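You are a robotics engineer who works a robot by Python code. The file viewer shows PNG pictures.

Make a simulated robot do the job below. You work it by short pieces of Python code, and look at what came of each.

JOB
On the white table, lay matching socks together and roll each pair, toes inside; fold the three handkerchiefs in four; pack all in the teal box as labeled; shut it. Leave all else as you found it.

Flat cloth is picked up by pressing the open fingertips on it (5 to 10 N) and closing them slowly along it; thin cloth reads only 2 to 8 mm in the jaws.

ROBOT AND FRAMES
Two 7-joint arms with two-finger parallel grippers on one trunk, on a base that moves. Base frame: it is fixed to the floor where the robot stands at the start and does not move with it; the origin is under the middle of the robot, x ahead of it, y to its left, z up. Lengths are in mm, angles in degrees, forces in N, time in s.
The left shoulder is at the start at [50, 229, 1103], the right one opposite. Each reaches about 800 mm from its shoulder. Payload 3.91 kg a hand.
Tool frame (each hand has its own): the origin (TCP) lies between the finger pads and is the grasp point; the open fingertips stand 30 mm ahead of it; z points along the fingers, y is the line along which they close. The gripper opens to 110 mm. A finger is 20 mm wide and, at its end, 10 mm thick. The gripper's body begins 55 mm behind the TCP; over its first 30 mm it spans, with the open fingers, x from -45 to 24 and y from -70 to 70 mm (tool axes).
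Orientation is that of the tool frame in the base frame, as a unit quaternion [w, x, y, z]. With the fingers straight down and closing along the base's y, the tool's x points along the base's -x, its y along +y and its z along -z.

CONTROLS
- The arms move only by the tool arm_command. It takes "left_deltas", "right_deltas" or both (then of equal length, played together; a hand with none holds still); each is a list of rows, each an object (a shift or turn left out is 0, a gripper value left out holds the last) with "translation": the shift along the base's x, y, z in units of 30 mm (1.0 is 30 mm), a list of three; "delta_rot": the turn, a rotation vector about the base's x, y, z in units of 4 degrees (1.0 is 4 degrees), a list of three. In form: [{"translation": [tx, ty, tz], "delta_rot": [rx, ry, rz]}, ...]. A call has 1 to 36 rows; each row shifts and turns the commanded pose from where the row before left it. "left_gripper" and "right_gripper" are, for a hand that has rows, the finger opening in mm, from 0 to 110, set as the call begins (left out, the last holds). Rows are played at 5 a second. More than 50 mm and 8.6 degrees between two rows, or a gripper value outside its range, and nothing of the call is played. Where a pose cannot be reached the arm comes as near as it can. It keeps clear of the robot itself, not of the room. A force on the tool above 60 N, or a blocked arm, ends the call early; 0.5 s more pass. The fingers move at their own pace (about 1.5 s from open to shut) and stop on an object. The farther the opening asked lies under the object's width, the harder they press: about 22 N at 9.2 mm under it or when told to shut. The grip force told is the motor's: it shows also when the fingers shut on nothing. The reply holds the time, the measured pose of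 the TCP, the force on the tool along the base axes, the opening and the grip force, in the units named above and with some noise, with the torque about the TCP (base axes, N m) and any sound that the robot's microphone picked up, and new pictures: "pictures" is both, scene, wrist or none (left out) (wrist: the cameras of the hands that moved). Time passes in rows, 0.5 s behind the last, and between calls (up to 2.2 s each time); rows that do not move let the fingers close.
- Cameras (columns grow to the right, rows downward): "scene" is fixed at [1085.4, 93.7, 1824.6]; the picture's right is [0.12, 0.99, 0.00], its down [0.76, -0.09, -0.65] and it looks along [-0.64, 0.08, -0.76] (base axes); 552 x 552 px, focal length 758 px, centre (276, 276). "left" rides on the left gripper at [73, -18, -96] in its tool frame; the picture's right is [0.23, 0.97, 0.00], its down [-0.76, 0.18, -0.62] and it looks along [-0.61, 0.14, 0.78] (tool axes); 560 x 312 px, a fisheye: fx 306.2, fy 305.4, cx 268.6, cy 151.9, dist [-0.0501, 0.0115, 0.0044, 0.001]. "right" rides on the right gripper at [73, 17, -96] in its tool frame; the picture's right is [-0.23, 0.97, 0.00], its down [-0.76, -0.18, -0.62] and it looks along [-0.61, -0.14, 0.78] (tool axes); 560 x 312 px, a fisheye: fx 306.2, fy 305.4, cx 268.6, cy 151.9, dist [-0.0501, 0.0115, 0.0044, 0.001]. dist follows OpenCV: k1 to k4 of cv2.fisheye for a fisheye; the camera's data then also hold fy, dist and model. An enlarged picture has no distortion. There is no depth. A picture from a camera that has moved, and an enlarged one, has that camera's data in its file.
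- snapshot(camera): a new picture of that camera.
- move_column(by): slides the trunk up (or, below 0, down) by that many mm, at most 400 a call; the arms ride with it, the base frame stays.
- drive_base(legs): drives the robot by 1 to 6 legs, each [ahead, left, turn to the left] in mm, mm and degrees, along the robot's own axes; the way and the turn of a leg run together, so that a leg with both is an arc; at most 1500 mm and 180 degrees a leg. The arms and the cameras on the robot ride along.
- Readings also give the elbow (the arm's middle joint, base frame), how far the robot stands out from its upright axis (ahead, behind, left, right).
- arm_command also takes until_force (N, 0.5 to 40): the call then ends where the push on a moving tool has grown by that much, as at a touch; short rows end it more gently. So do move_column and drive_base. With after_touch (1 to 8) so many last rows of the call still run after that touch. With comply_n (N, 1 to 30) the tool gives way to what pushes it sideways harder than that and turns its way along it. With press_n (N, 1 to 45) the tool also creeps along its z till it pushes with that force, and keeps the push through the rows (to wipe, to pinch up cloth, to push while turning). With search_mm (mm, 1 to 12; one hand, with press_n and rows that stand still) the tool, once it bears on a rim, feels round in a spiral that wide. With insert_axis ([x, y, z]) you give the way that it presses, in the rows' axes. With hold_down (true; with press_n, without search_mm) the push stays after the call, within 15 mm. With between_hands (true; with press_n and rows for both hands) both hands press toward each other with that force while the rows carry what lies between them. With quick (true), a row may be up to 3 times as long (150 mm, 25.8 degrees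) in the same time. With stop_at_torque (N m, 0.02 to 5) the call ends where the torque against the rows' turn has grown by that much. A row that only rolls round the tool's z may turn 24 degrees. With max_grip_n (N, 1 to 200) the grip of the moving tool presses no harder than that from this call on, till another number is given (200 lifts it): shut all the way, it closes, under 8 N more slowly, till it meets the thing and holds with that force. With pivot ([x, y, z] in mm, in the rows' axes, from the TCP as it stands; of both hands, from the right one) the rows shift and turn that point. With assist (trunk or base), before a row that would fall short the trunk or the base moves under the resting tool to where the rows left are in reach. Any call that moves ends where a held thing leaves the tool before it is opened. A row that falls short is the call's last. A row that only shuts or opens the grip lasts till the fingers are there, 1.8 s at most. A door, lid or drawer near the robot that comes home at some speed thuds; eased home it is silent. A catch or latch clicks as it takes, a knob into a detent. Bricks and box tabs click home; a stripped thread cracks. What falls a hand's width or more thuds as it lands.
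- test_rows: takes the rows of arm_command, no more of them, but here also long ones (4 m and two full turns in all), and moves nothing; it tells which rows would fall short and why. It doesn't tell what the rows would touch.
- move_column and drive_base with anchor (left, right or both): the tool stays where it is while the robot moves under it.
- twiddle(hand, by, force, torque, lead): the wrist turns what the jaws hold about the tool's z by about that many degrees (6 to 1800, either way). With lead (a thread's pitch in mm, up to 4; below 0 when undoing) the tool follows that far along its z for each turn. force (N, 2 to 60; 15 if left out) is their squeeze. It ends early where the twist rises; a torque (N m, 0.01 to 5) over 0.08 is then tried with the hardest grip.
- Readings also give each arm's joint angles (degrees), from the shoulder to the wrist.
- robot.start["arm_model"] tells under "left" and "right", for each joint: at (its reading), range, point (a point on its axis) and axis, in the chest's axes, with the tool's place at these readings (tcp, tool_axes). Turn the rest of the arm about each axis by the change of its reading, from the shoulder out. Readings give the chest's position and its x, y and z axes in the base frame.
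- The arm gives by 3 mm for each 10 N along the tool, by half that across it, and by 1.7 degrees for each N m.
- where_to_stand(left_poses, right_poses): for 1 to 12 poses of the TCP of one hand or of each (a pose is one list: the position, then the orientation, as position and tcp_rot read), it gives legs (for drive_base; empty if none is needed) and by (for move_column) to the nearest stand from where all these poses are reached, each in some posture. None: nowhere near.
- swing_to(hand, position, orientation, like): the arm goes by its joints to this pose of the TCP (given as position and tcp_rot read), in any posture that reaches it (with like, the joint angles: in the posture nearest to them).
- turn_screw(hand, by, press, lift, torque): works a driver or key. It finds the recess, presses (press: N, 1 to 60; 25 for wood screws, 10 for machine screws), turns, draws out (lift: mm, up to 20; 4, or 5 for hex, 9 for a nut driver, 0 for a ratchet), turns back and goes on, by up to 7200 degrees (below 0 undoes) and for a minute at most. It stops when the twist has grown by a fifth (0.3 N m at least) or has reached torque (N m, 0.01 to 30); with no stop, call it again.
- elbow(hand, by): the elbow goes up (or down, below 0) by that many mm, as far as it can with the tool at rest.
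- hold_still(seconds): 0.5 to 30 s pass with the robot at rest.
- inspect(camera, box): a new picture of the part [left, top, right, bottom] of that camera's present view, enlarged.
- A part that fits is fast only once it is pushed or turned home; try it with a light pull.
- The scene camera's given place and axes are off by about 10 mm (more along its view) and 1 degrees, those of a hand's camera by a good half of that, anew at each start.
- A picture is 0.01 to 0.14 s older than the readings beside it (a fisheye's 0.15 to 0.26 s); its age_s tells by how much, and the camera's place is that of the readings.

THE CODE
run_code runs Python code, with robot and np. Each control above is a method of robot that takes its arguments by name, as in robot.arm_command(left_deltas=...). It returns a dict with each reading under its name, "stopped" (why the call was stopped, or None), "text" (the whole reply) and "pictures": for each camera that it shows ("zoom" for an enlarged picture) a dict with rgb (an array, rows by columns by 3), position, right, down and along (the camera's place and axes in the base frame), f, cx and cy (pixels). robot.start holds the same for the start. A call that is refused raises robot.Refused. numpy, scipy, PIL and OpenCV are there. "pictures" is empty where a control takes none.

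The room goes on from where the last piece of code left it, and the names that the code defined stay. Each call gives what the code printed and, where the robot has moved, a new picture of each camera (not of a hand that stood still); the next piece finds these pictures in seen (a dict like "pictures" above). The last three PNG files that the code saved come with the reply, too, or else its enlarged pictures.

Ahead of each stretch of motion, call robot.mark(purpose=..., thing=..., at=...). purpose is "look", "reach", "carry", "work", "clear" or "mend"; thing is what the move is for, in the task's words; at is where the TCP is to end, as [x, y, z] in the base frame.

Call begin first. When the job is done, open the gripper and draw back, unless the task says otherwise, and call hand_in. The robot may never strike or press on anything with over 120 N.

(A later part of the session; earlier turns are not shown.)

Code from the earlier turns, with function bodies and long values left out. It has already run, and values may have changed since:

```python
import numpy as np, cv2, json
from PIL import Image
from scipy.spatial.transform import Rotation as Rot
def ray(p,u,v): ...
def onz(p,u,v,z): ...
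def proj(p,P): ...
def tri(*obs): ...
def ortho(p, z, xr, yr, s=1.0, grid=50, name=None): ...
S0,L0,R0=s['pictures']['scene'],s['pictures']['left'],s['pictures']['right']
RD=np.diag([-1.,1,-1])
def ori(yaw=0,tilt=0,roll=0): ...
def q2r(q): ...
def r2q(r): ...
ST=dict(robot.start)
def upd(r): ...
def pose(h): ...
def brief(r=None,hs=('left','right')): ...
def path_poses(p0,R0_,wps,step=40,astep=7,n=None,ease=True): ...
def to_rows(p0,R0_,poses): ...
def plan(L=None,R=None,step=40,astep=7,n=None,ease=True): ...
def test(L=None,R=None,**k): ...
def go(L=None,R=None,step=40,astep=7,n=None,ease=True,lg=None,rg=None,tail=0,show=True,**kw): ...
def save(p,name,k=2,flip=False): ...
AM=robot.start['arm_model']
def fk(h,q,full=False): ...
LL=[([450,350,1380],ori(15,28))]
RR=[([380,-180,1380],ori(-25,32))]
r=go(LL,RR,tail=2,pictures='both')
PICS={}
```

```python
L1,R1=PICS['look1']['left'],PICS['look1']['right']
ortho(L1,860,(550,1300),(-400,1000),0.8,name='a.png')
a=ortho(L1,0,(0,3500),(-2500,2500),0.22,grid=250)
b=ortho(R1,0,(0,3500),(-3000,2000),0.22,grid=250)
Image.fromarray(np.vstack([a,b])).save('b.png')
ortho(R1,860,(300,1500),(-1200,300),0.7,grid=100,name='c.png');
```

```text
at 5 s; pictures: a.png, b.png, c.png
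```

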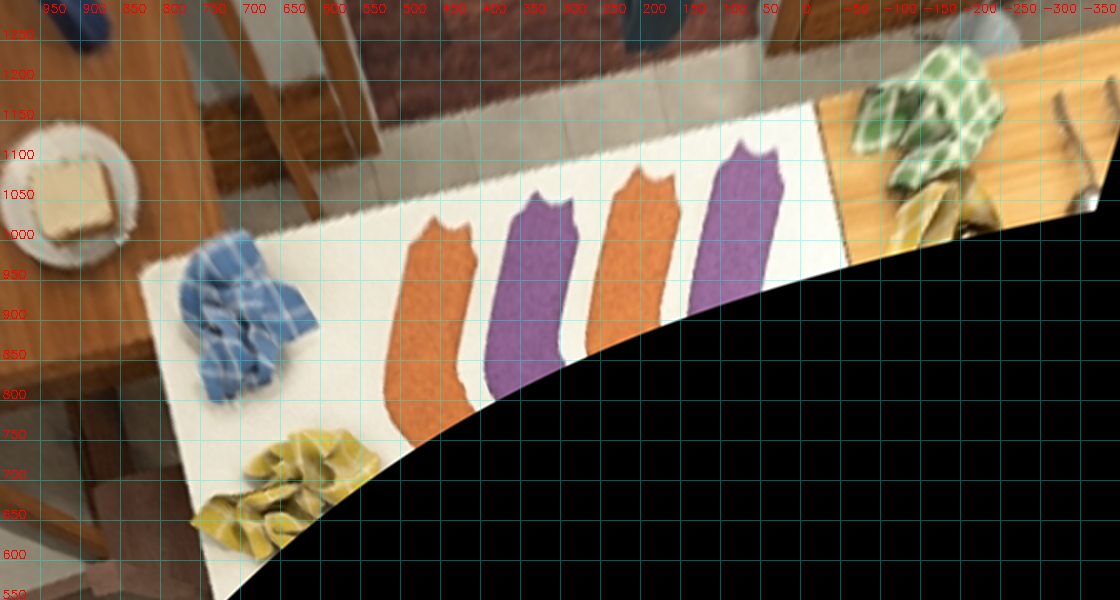

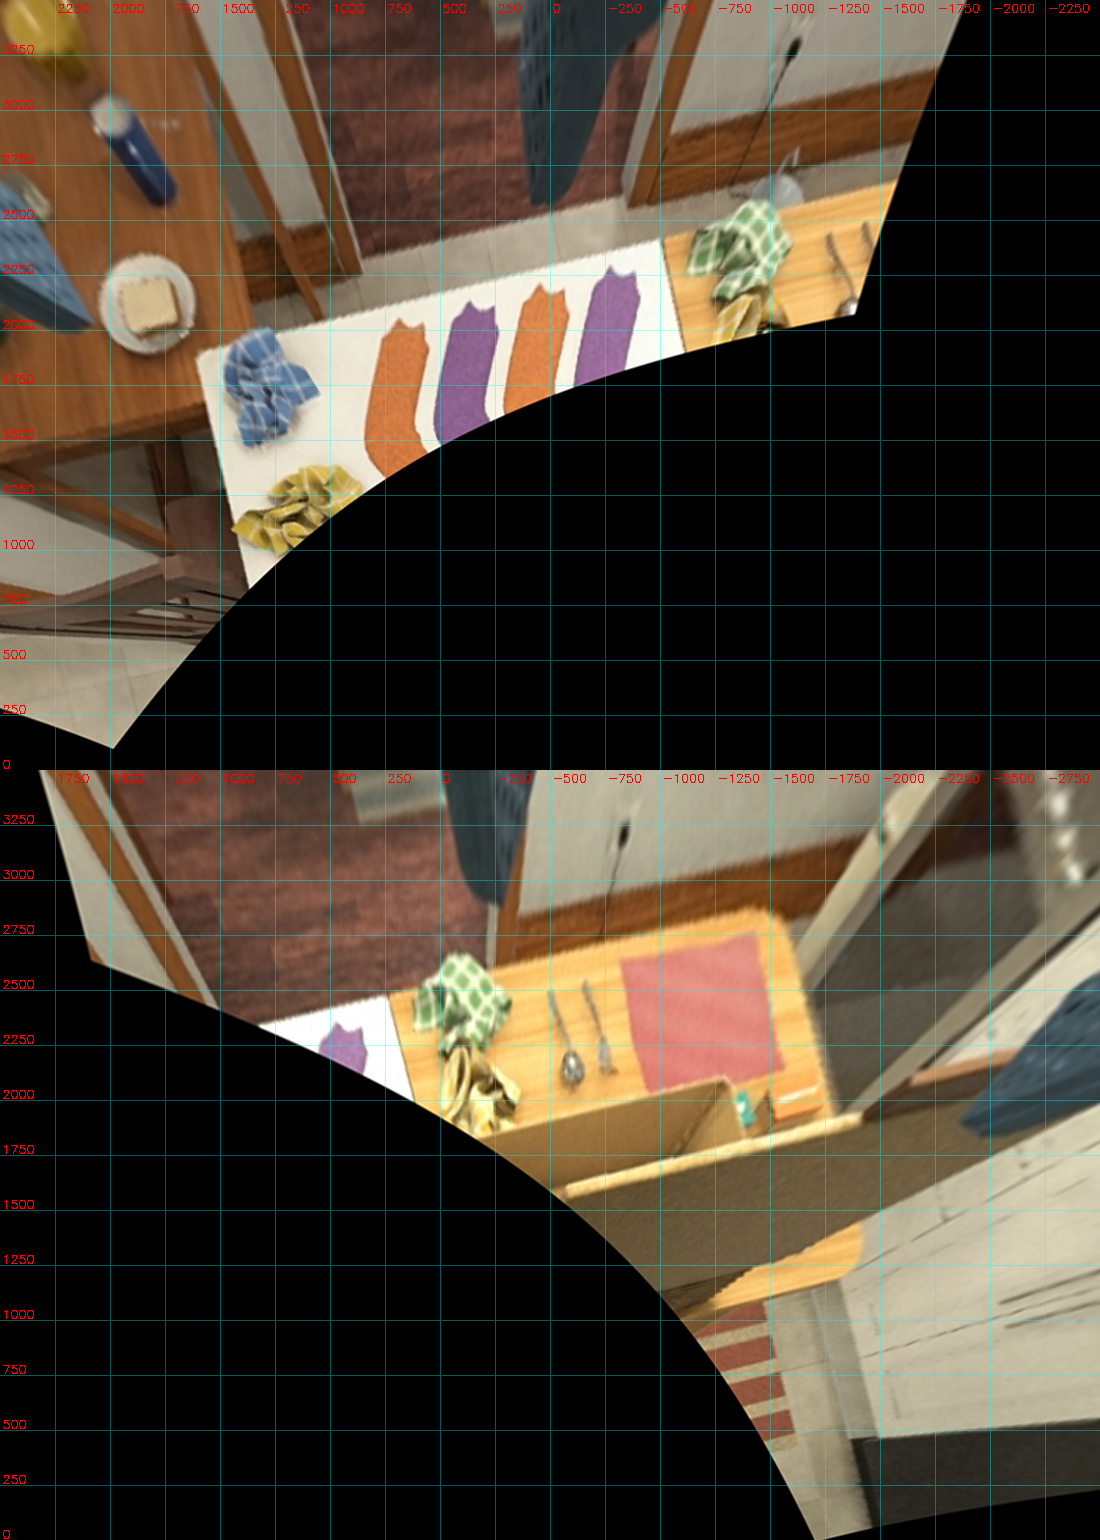

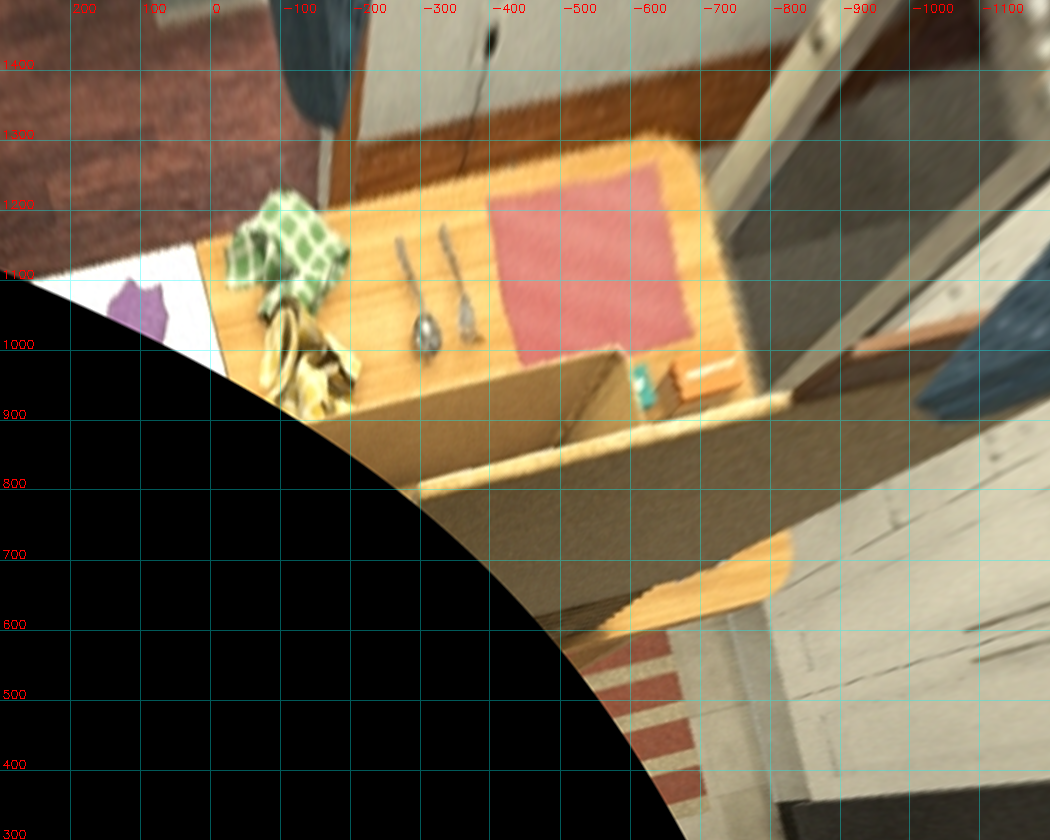

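```python
LL=[([470,330,1350],ori(14,3))]; RR=[([270,-380,1350],ori(-80,5))]
r=test(LL,RR)
if 'every row' in r['text']:
    robot.mark(purpose='look',thing='floor on the way round the white table',at=[270,-380,1350])
    r=go(LL,RR,tail=2,pictures='both')
    PICS['look2']=r['pictures']
    save(r['pictures']['left'],'a.png',2,True);save(r['pictures']['right'],'b.png',2,True)
    ortho(r['pictures']['right'],0,(-1200,1500),(-2600,0),0.35,grid=250,name='c.png')
```

```text
11 rows: right hand would fall short: row 9, 10, 11 (row 9: joint 1, 6 at its end (1 is at the shoulder); short by 18.0 mm and 5.0 degrees; another posture of the arm reaches the last pose; with assist the robot looks for a place from which the rows are in reach)
at 5 s; pictures: scene
```

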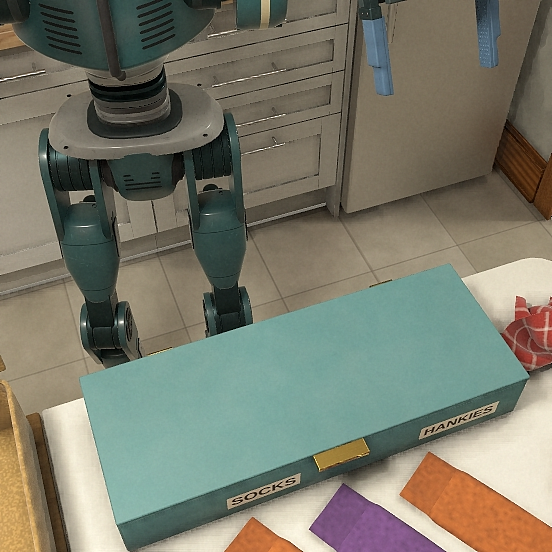

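```python
LL=[([470,330,1350],ori(14,3))]; RR=[([370,-270,1300],ori(-80,5))]
r=test(LL,RR)
if 'every row' in r['text']:
    robot.mark(purpose='look',thing='floor on the way round the white table',at=[370,-270,1300])
    r=go(LL,RR,tail=2,pictures='both')
    PICS['look2']=r['pictures']
    save(r['pictures']['left'],'a.png',2,True);save(r['pictures']['right'],'b.png',2,True)
    ortho(r['pictures']['right'],0,(-1200,1500),(-2600,0),0.35,grid=250,name='c.png')
```

```text
11 rows: every row is in reach
left [ 470.   330.  1350.3] ytr [13.9  3.3  0.2] F [-0.2, 0.1, 0.1] w 110.0 g 0.1 elb [182.0, 422.9, 1476.0] j [-29.5, 138.6, 43.6, 78.2, 127.7, -97.3, 35.8]
right [ 370.9 -269.7 1300.5] ytr [-79.9   4.7   0.1] F [-0.2, 0.2, 0.3] w 110.0 g 0.1 elb [175.0, -473.9, 1417.0] j [141.3, 55.5, -111.3, 109.3, -60.1, 104.9, -49.0]
t 7.9 base [-3.6, -0.9, -0.0] chest [0.1, -0.1, 1272.8] out [520.0, 300.0, 490.0, 540.0] stopped None
at 8 s; pictures: scene, right, left, a.png, b.png, c.png
```

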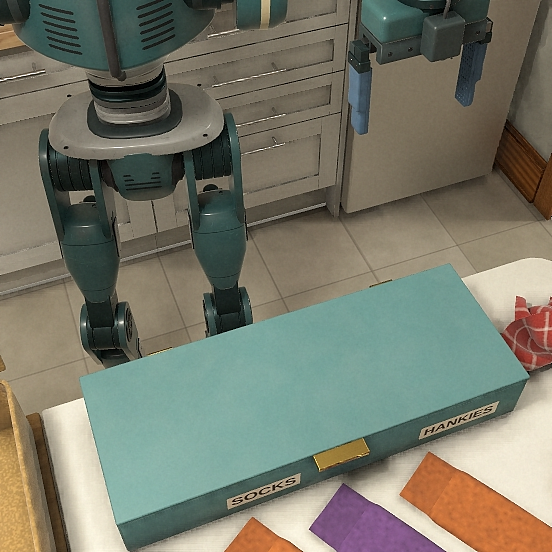

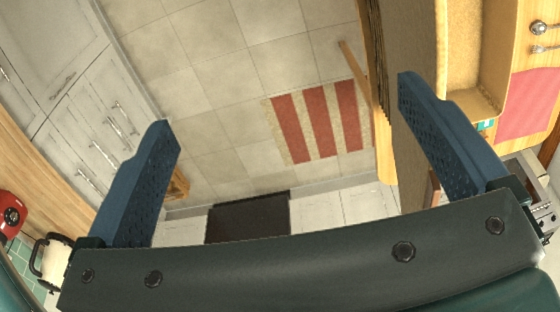

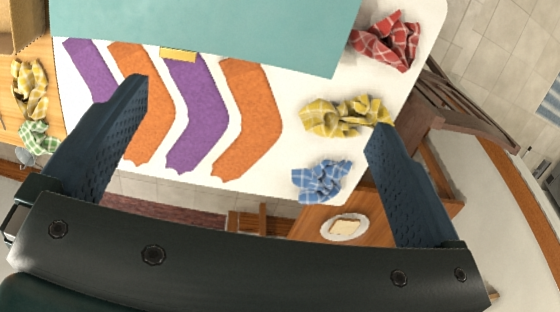

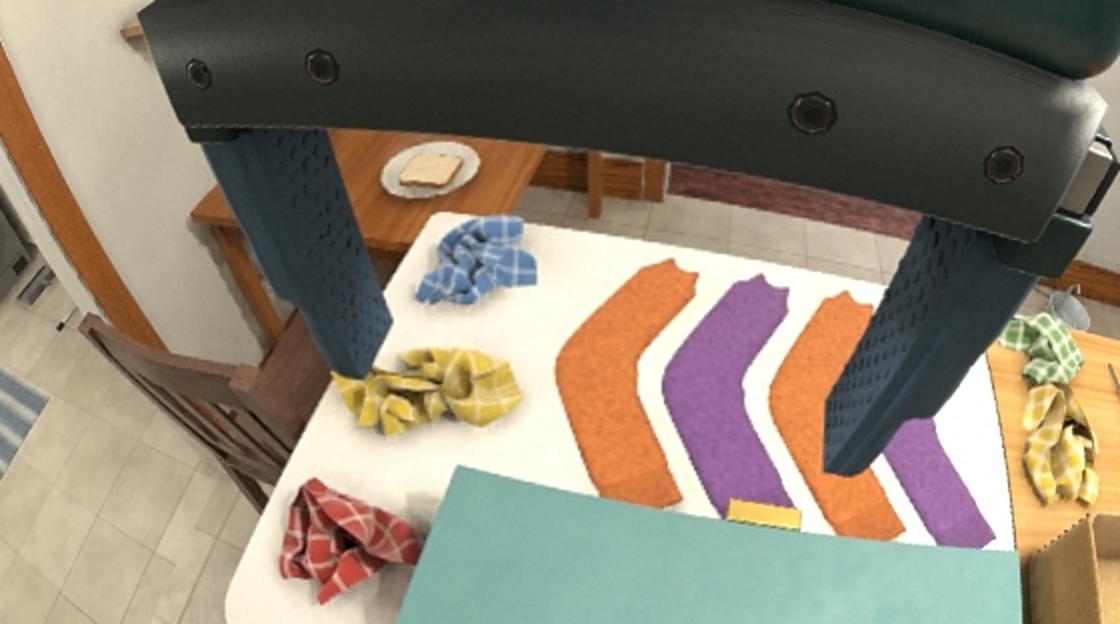

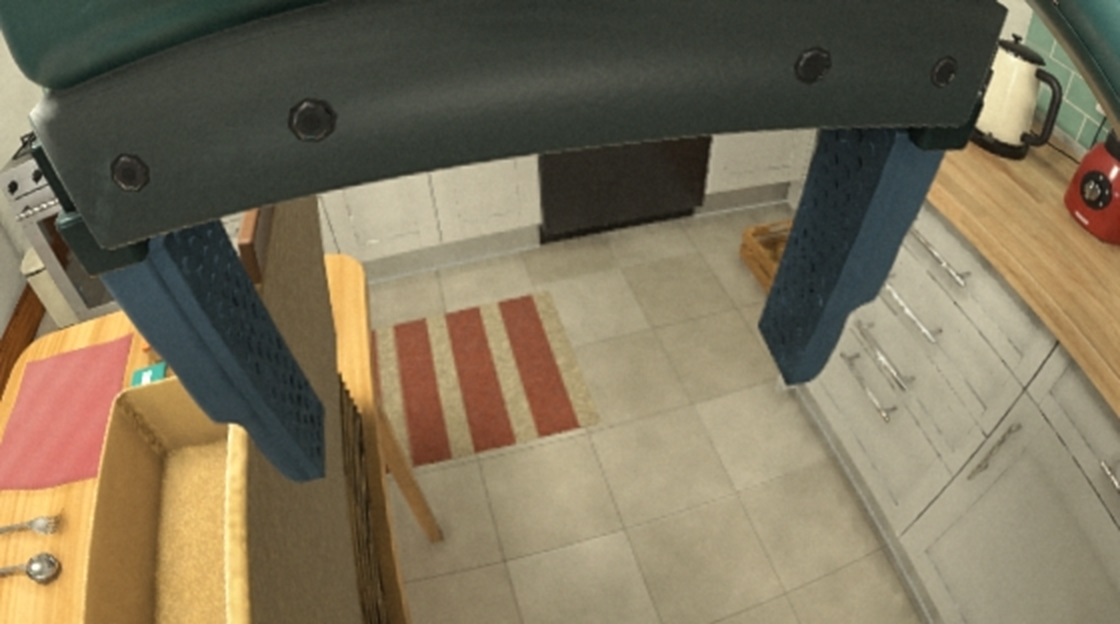

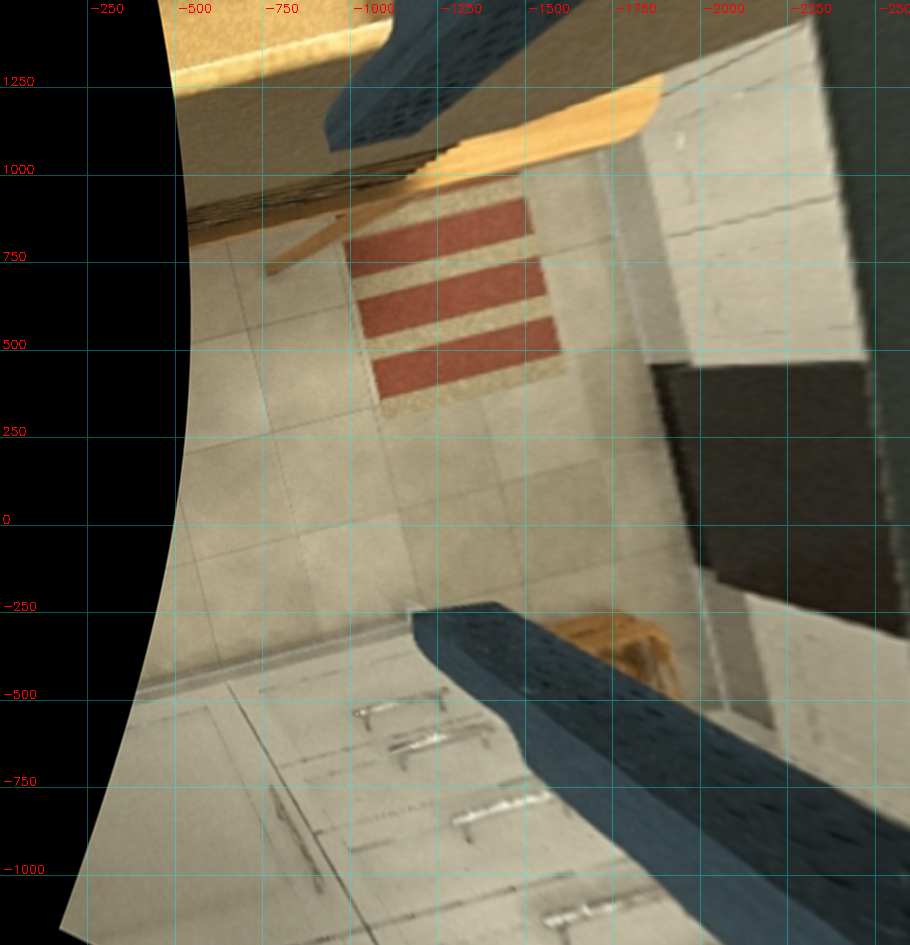

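```python
TH=np.radians(13.8)
def room2base(u,v): return np.array([u*np.cos(TH)-v*np.sin(TH),u*np.sin(TH)+v*np.cos(TH)])
def base2room(x,y): return np.array([x*np.cos(TH)+y*np.sin(TH),-x*np.sin(TH)+y*np.cos(TH)])
def legs_to(wps):
    x,y,h=ST['robot x, y, heading']; out=[]
    for X,Y,H in wps:
        dth=(H-h+180)%360-180; m=np.radians(h+dth/2); d=np.array([X-x,Y-y])
        k=np.sinc(np.radians(dth)/2/np.pi)
        out.append([round(float((d[0]*np.cos(m)+d[1]*np.sin(m))/k),1),round(float((-d[0]*np.sin(m)+d[1]*np.cos(m))/k),1),round(float(dth),1)])
        x,y,h=X,Y,H
    return out
lg=legs_to([(*room2base(-30,-1380),13.8)]); print(lg)
robot.mark(purpose='reach',thing='front side of the white table',at=[680,-915,1350])
r=upd(robot.drive_base(legs=lg)); brief(); print(base2room(*ST['robot x, y, heading'][:2]))
pl=robot.snapshot(camera='left')['pictures']['left']; pr=robot.snapshot(camera='right')['pictures']['right']
PICS['drive1']={'left':pl,'right':pr}
save(pl,'a.png',2,True)
ortho(pl,0,(200,3200),(-2200,800),0.33,grid=250,name='c.png');
```

```text
[[140.0, -1376.5, 13.8]]
left [ 683.1 -935.  1350.1] ytr [27.1  3.3  0.1] F [-0.1, -0.2, 0.1] w 110.0 g 0.0 elb [381.0, -909.2, 1476.0] j [-29.4, 138.6, 43.6, 78.4, 127.7, -97.3, 35.9]
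right [  724.1 -1541.4  1300.4] ytr [-66.6   4.7   0.1] F [0.0, 0.1, 0.2] w 110.0 g 0.0 elb [580.1, -1785.0, 1417.0] j [141.3, 55.4, -111.2, 109.3, -60.1, 104.9, -49.1]
t 20.3 base [300.5, -1361.3, 13.2] chest [301.2, -1363.4, 1272.7] out [520.0, 300.0, 490.0, 540.0] stopped None
[  -32.88974469 -1393.68439924]
at 20 s; pictures: scene, right, left, a.png, c.png
```

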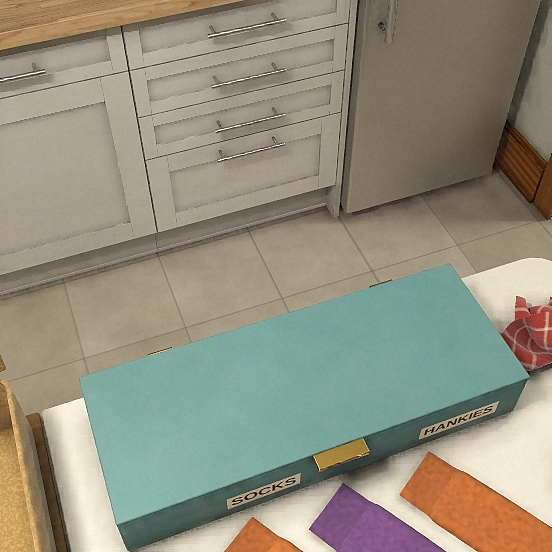

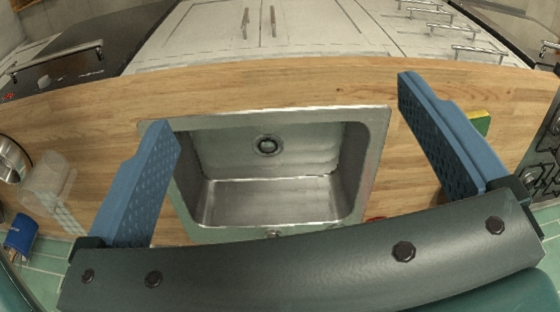

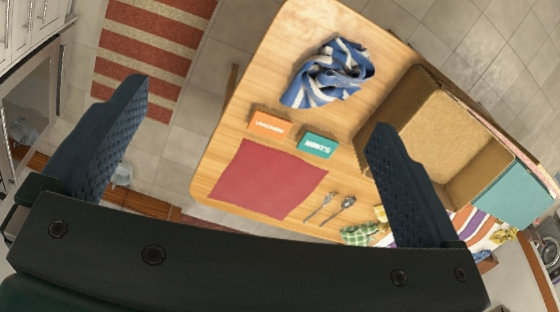

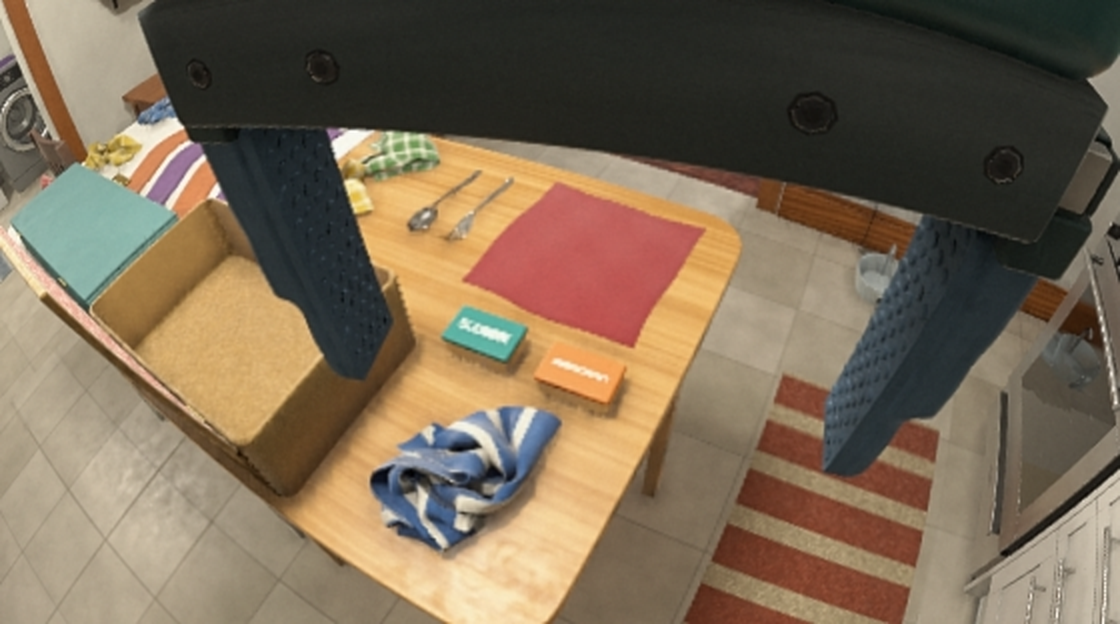

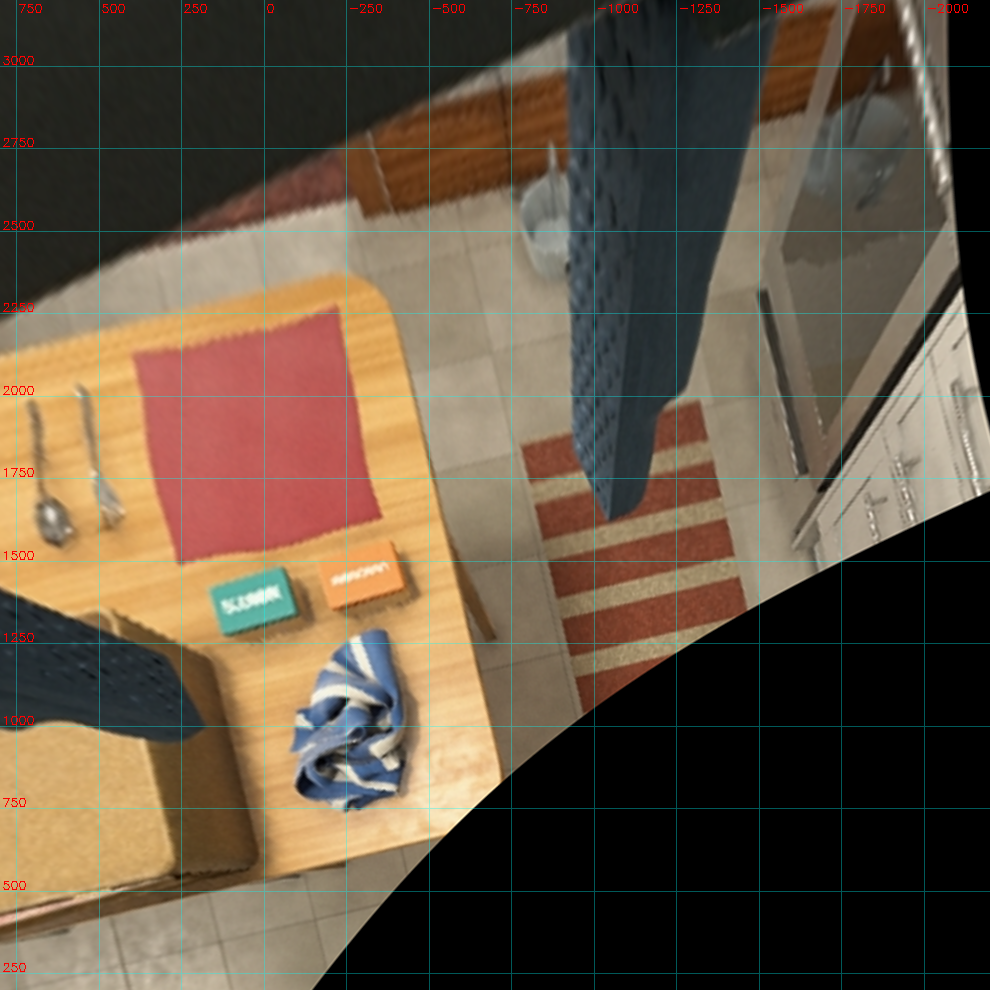

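```python
import datetime; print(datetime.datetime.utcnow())
def rel(a,l,z):
    x,y,h=ST['robot x, y, heading']; h=np.radians(h)
    return np.array([x+a*np.cos(h)-l*np.sin(h),y+a*np.sin(h)+l*np.cos(h),z])
H=ST['robot x, y, heading'][2]
RR=[(rel(430,-170,1310),ori(H,0))]
r=test(None,RR)
if 'every row' in r['text']:
    robot.mark(purpose='reach',thing='front side of the white table',at=[1700,-300,1310])
    r=go(None,RR)
    lg=legs_to([(*room2base(1300,-1390),13.8),(*room2base(1600,-1090),103.8)]); print(lg)
    r=upd(robot.drive_base(legs=lg)); brief(); print(base2room(*ST['robot x, y, heading'][:2]))
    pl=robot.snapshot(camera='left')['pictures']['left']; pr=robot.snapshot(camera='right')['pictures']['right']
    PICS['drive2']={'left':pl,'right':pr}
    save(pl,'a.png',2,True);save(pr,'b.png',2,True)
    ortho(pr,0,(500,3000),(-800,1700),0.4,grid=250,name='c.png')
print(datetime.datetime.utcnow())
```

```text
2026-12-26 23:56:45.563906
14 rows: every row is in reach
right [  756.9 -1428.7  1309.8] ytr [13.3  0.1 -0.2] F [0.0, -0.1, 0.0] w 110.0 g 0.1 elb [645.9, -1696.1, 1423.2] j [126.2, 37.6, -97.2, 93.9, -60.5, 103.2, -122.3]
t 23.6 base [300.5, -1361.4, 13.2] chest [301.2, -1363.8, 1272.5] out [520.0, 300.0, 490.0, 470.0] stopped None
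[[1332.9, 10.8, 0.6], [471.2, 0.0, 90.0]]
left [1373.6 -321.5 1350.7] ytr [118.2   3.4   0.2] F [0.5, 0.1, 0.3] w 110.0 g 0.1 elb [1354.0, -622.9, 1476.1] j [-29.4, 138.6, 43.6, 78.4, 127.7, -97.3, 35.9]
right [1865.3 -237.1 1309.9] ytr [104.4   0.2  -0.3] F [-0.3, 0.2, 0.2] w 110.0 g 0.1 elb [2134.8, -343.1, 1423.1] j [126.2, 37.6, -97.2, 93.8, -60.5, 103.2, -122.3]
t 34.2 base [1810.5, -693.6, 104.3] chest [1809.6, -694.1, 1272.2] out [520.0, 300.0, 490.0, 470.0] stopped None
[ 1592.7918076  -1105.44356149]
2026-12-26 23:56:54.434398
at 34 s; pictures: scene, right, left, a.png, b.png, c.png
```

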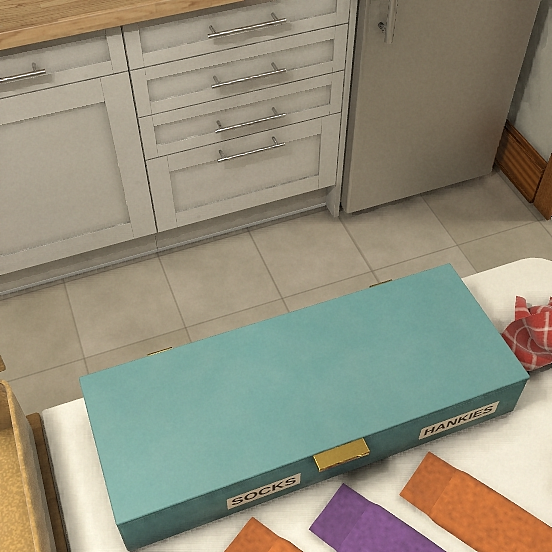

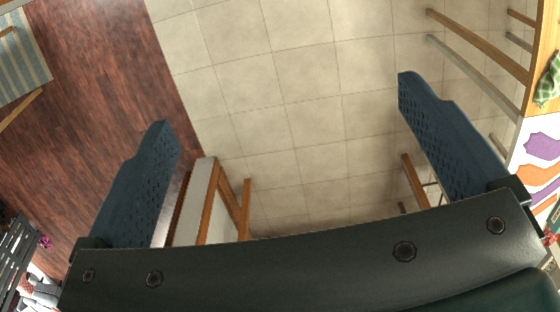

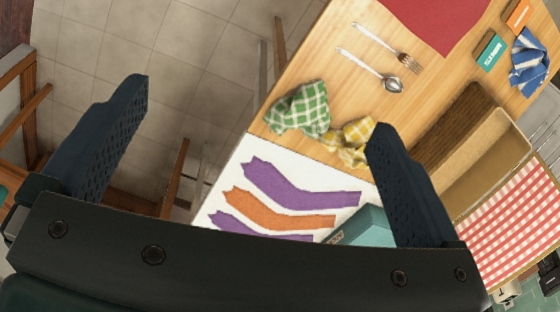

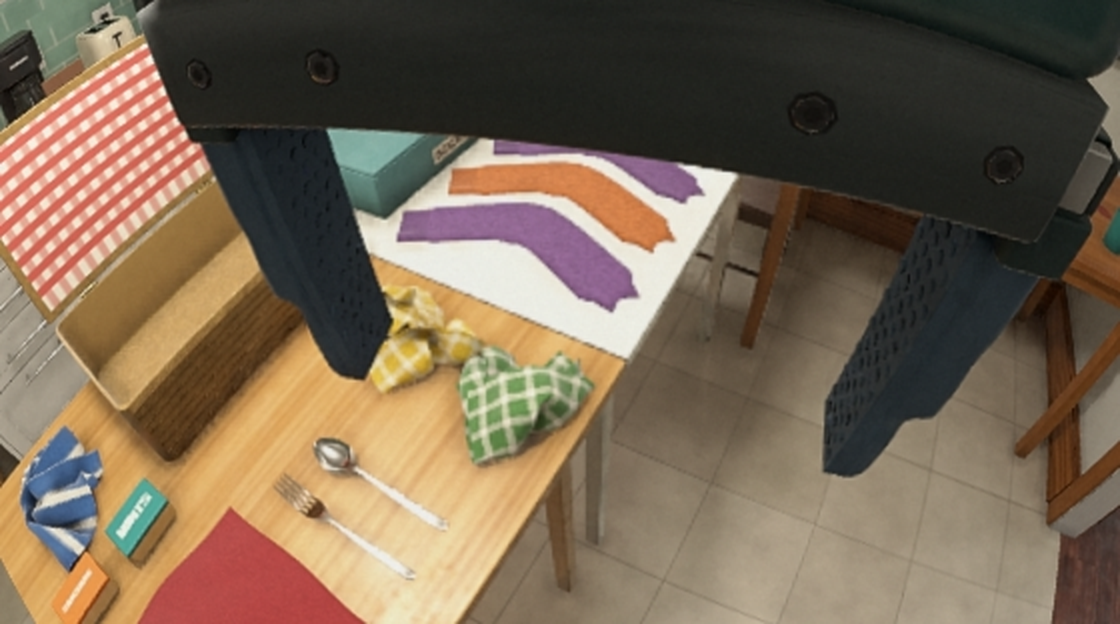

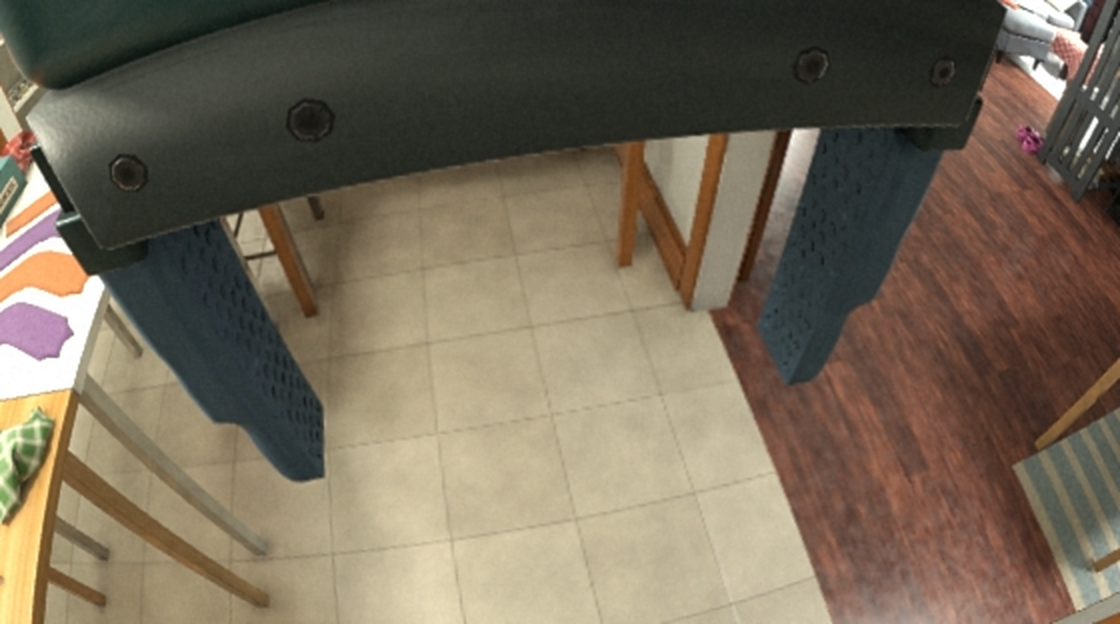

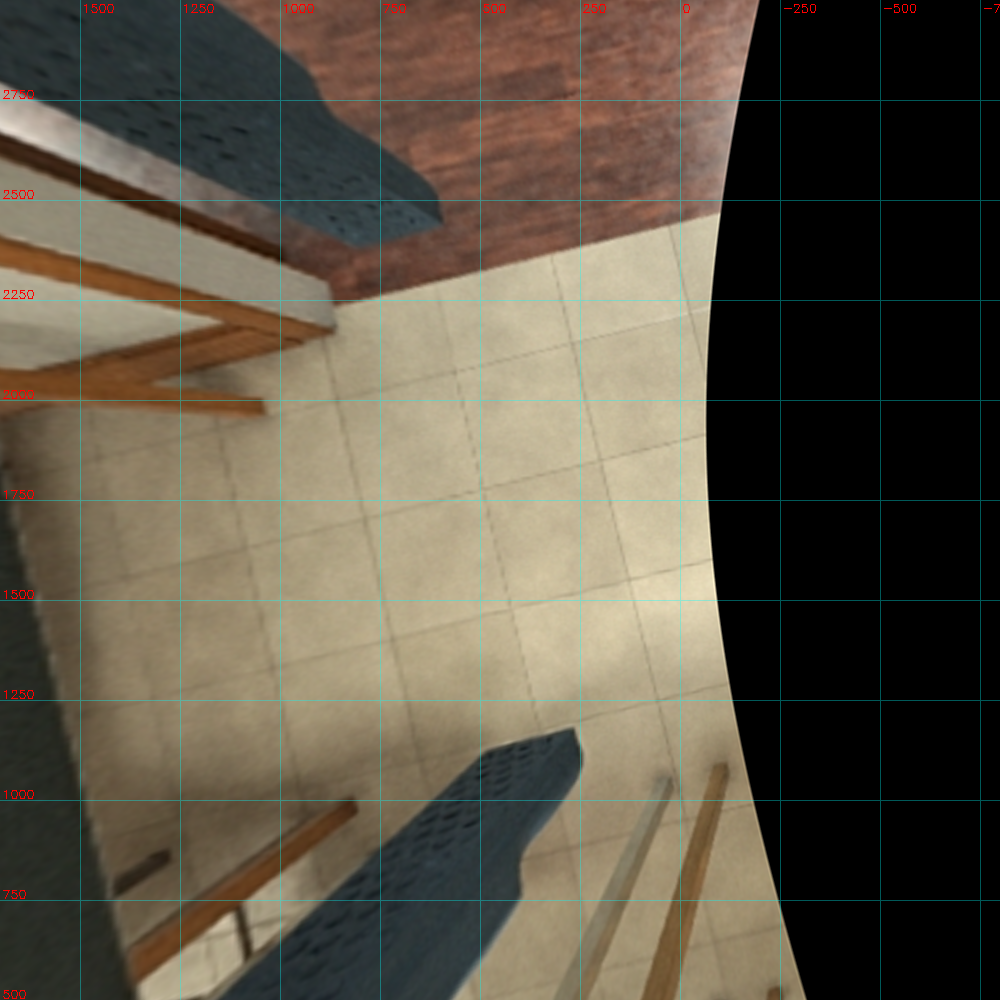

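```python
lg=legs_to([(*room2base(1640,-120),103.8),(*room2base(1390,130),193.8)]); print(lg)
robot.mark(purpose='reach',thing='front side of the white table',at=[940,25,1350])
r=upd(robot.drive_base(legs=lg)); brief(); print(base2room(*ST['robot x, y, heading'][:2]))
pl=robot.snapshot(camera='left')['pictures']['left']; pr=robot.snapshot(camera='right')['pictures']['right']
PICS['drive3']={'left':pl,'right':pr}
# table frame T: X into the table from its front edge, Y to the left from its middle
HT=193.8; RT=Rot.from_euler('z',HT,degrees=True); OT=np.r_[room2base(1135,150),0]
def T2B(P): return RT.apply(np.asarray(P,float))+OT
def B2T(P): return RT.inv().apply(np.asarray(P,float)-OT)
def camT(p):
    q=dict(p); q['position']=B2T(p['position'])
    for k in('right','down','along'): q[k]=RT.inv().apply(np.array(p[k],float))
    return q
ortho(camT(pl),860,(-50,750),(-500,500),1.1,name='a.png');ortho(camT(pr),860,(-50,750),(-500,500),1.1,name='b.png')
ortho(camT(PICS['look2']['left']),860,(-50,750),(-500,500),1.1,name='c.png');
```

```text
[[985.2, -51.5, -0.5], [392.7, -0.0, 90.0]]
left [ 941.    39.7 1349.8] ytr [-1.523e+02  3.300e+00  1.000e-01] F [-0.2, -0.1, 0.0] w 110.0 g 0.1 elb [1243.0, 18.1, 1475.9] j [-29.4, 138.5, 43.6, 78.4, 127.7, -97.3, 35.9]
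right [ 861.9  532.  1309.8] ytr [-1.662e+02  1.000e-01 -4.000e-01] F [-0.3, -0.1, 0.2] w 110.0 g 0.0 elb [971.0, 801.9, 1423.0] j [126.2, 37.6, -97.2, 93.8, -60.5, 103.2, -122.3]
t 43.1 base [1317.6, 472.5, -166.5] chest [1318.4, 471.6, 1272.5] out [520.0, 300.0, 490.0, 470.0] stopped None
[1392.27358591  144.56926355]
at 43 s; pictures: scene, right, left, a.png, b.png, c.png
```

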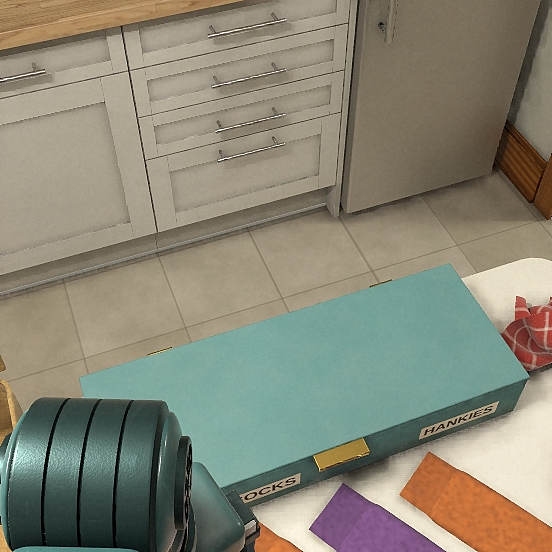

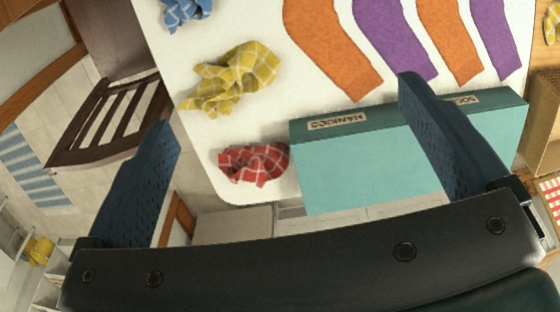

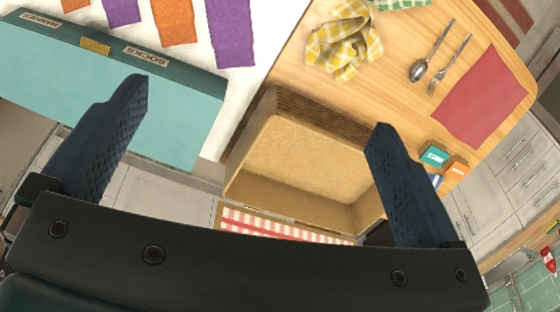

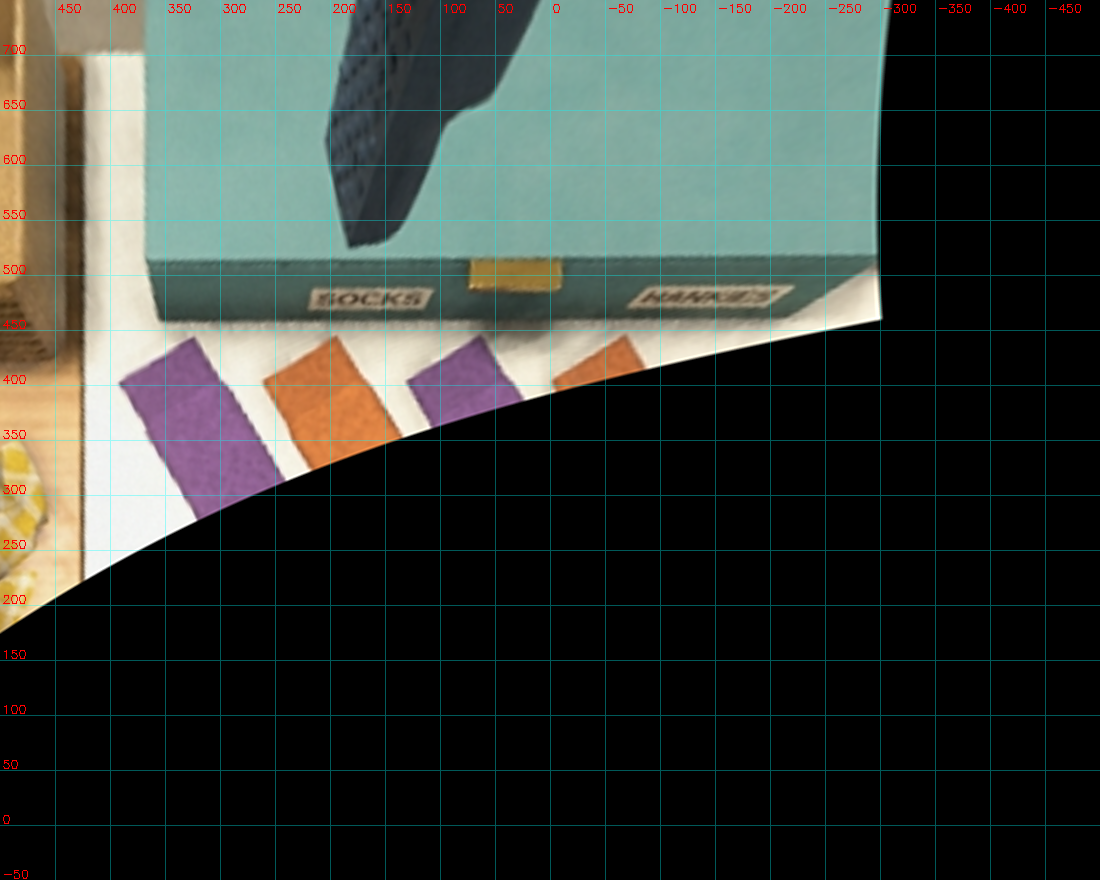

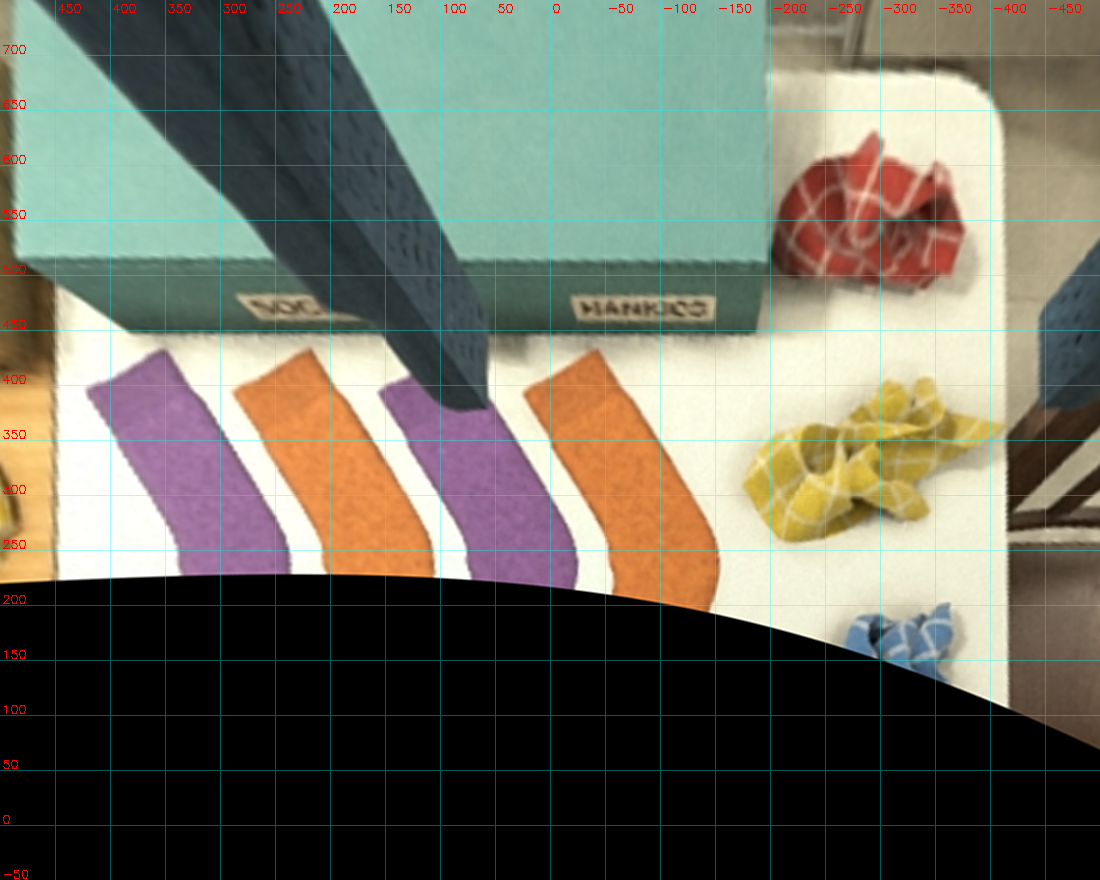

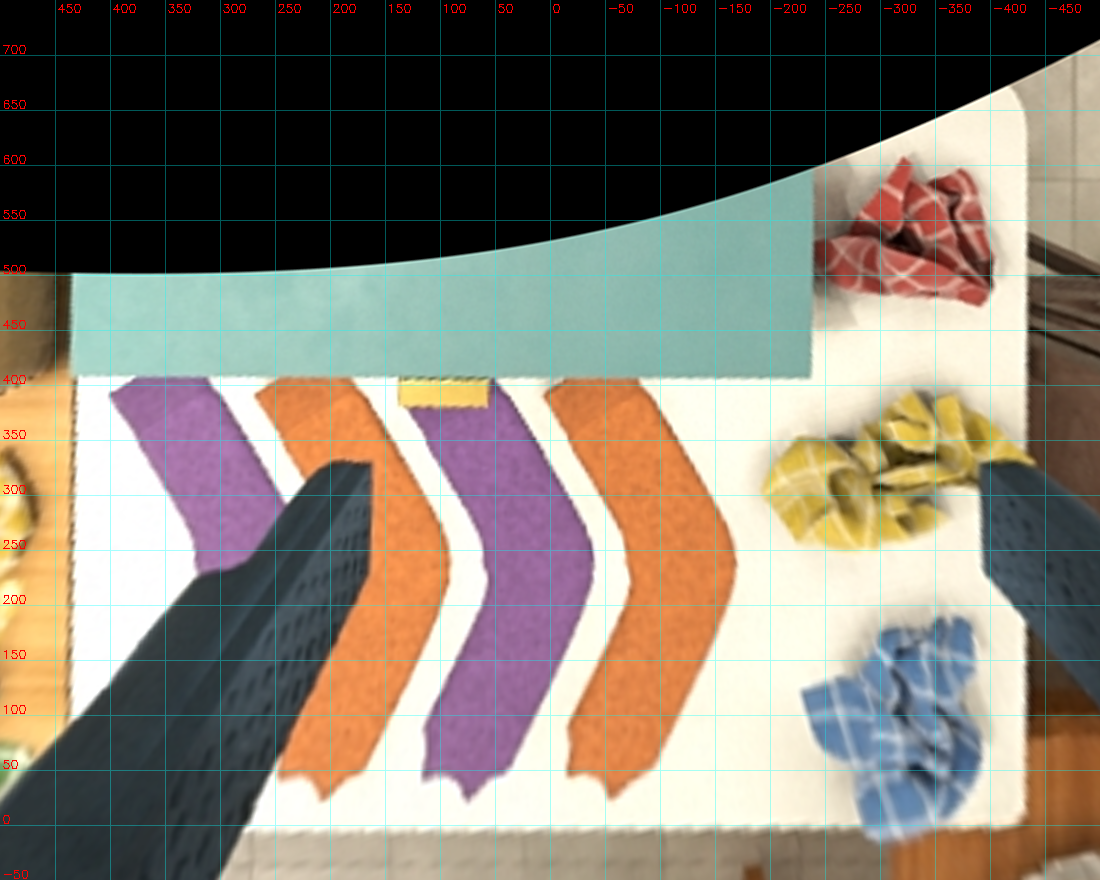

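```python
a=ortho(camT(PICS['look1']['left']),860,(-50,300),(-500,500),1.1,grid=0)
b=ortho(camT(PICS['look1']['right']),860,(-50,300),(-500,500),1.1,grid=0)
Image.fromarray(np.vstack([a,b])).save('a.png')
ortho(camT(PICS['drive2']['left']),860,(-50,750),(-500,500),1.1,grid=0,name='b.png')
a=ortho(camT(PICS['drive2']['right']),860,(-50,300),(-500,500),1.1,grid=0)
b=ortho(camT(L0),860,(200,750),(-500,500),1.1,grid=0)
Image.fromarray(np.vstack([a,b])).save('c.png'); print(a.shape)
```

```text
(385, 1100, 3)
at 43 s; pictures: a.png, b.png, c.png
```

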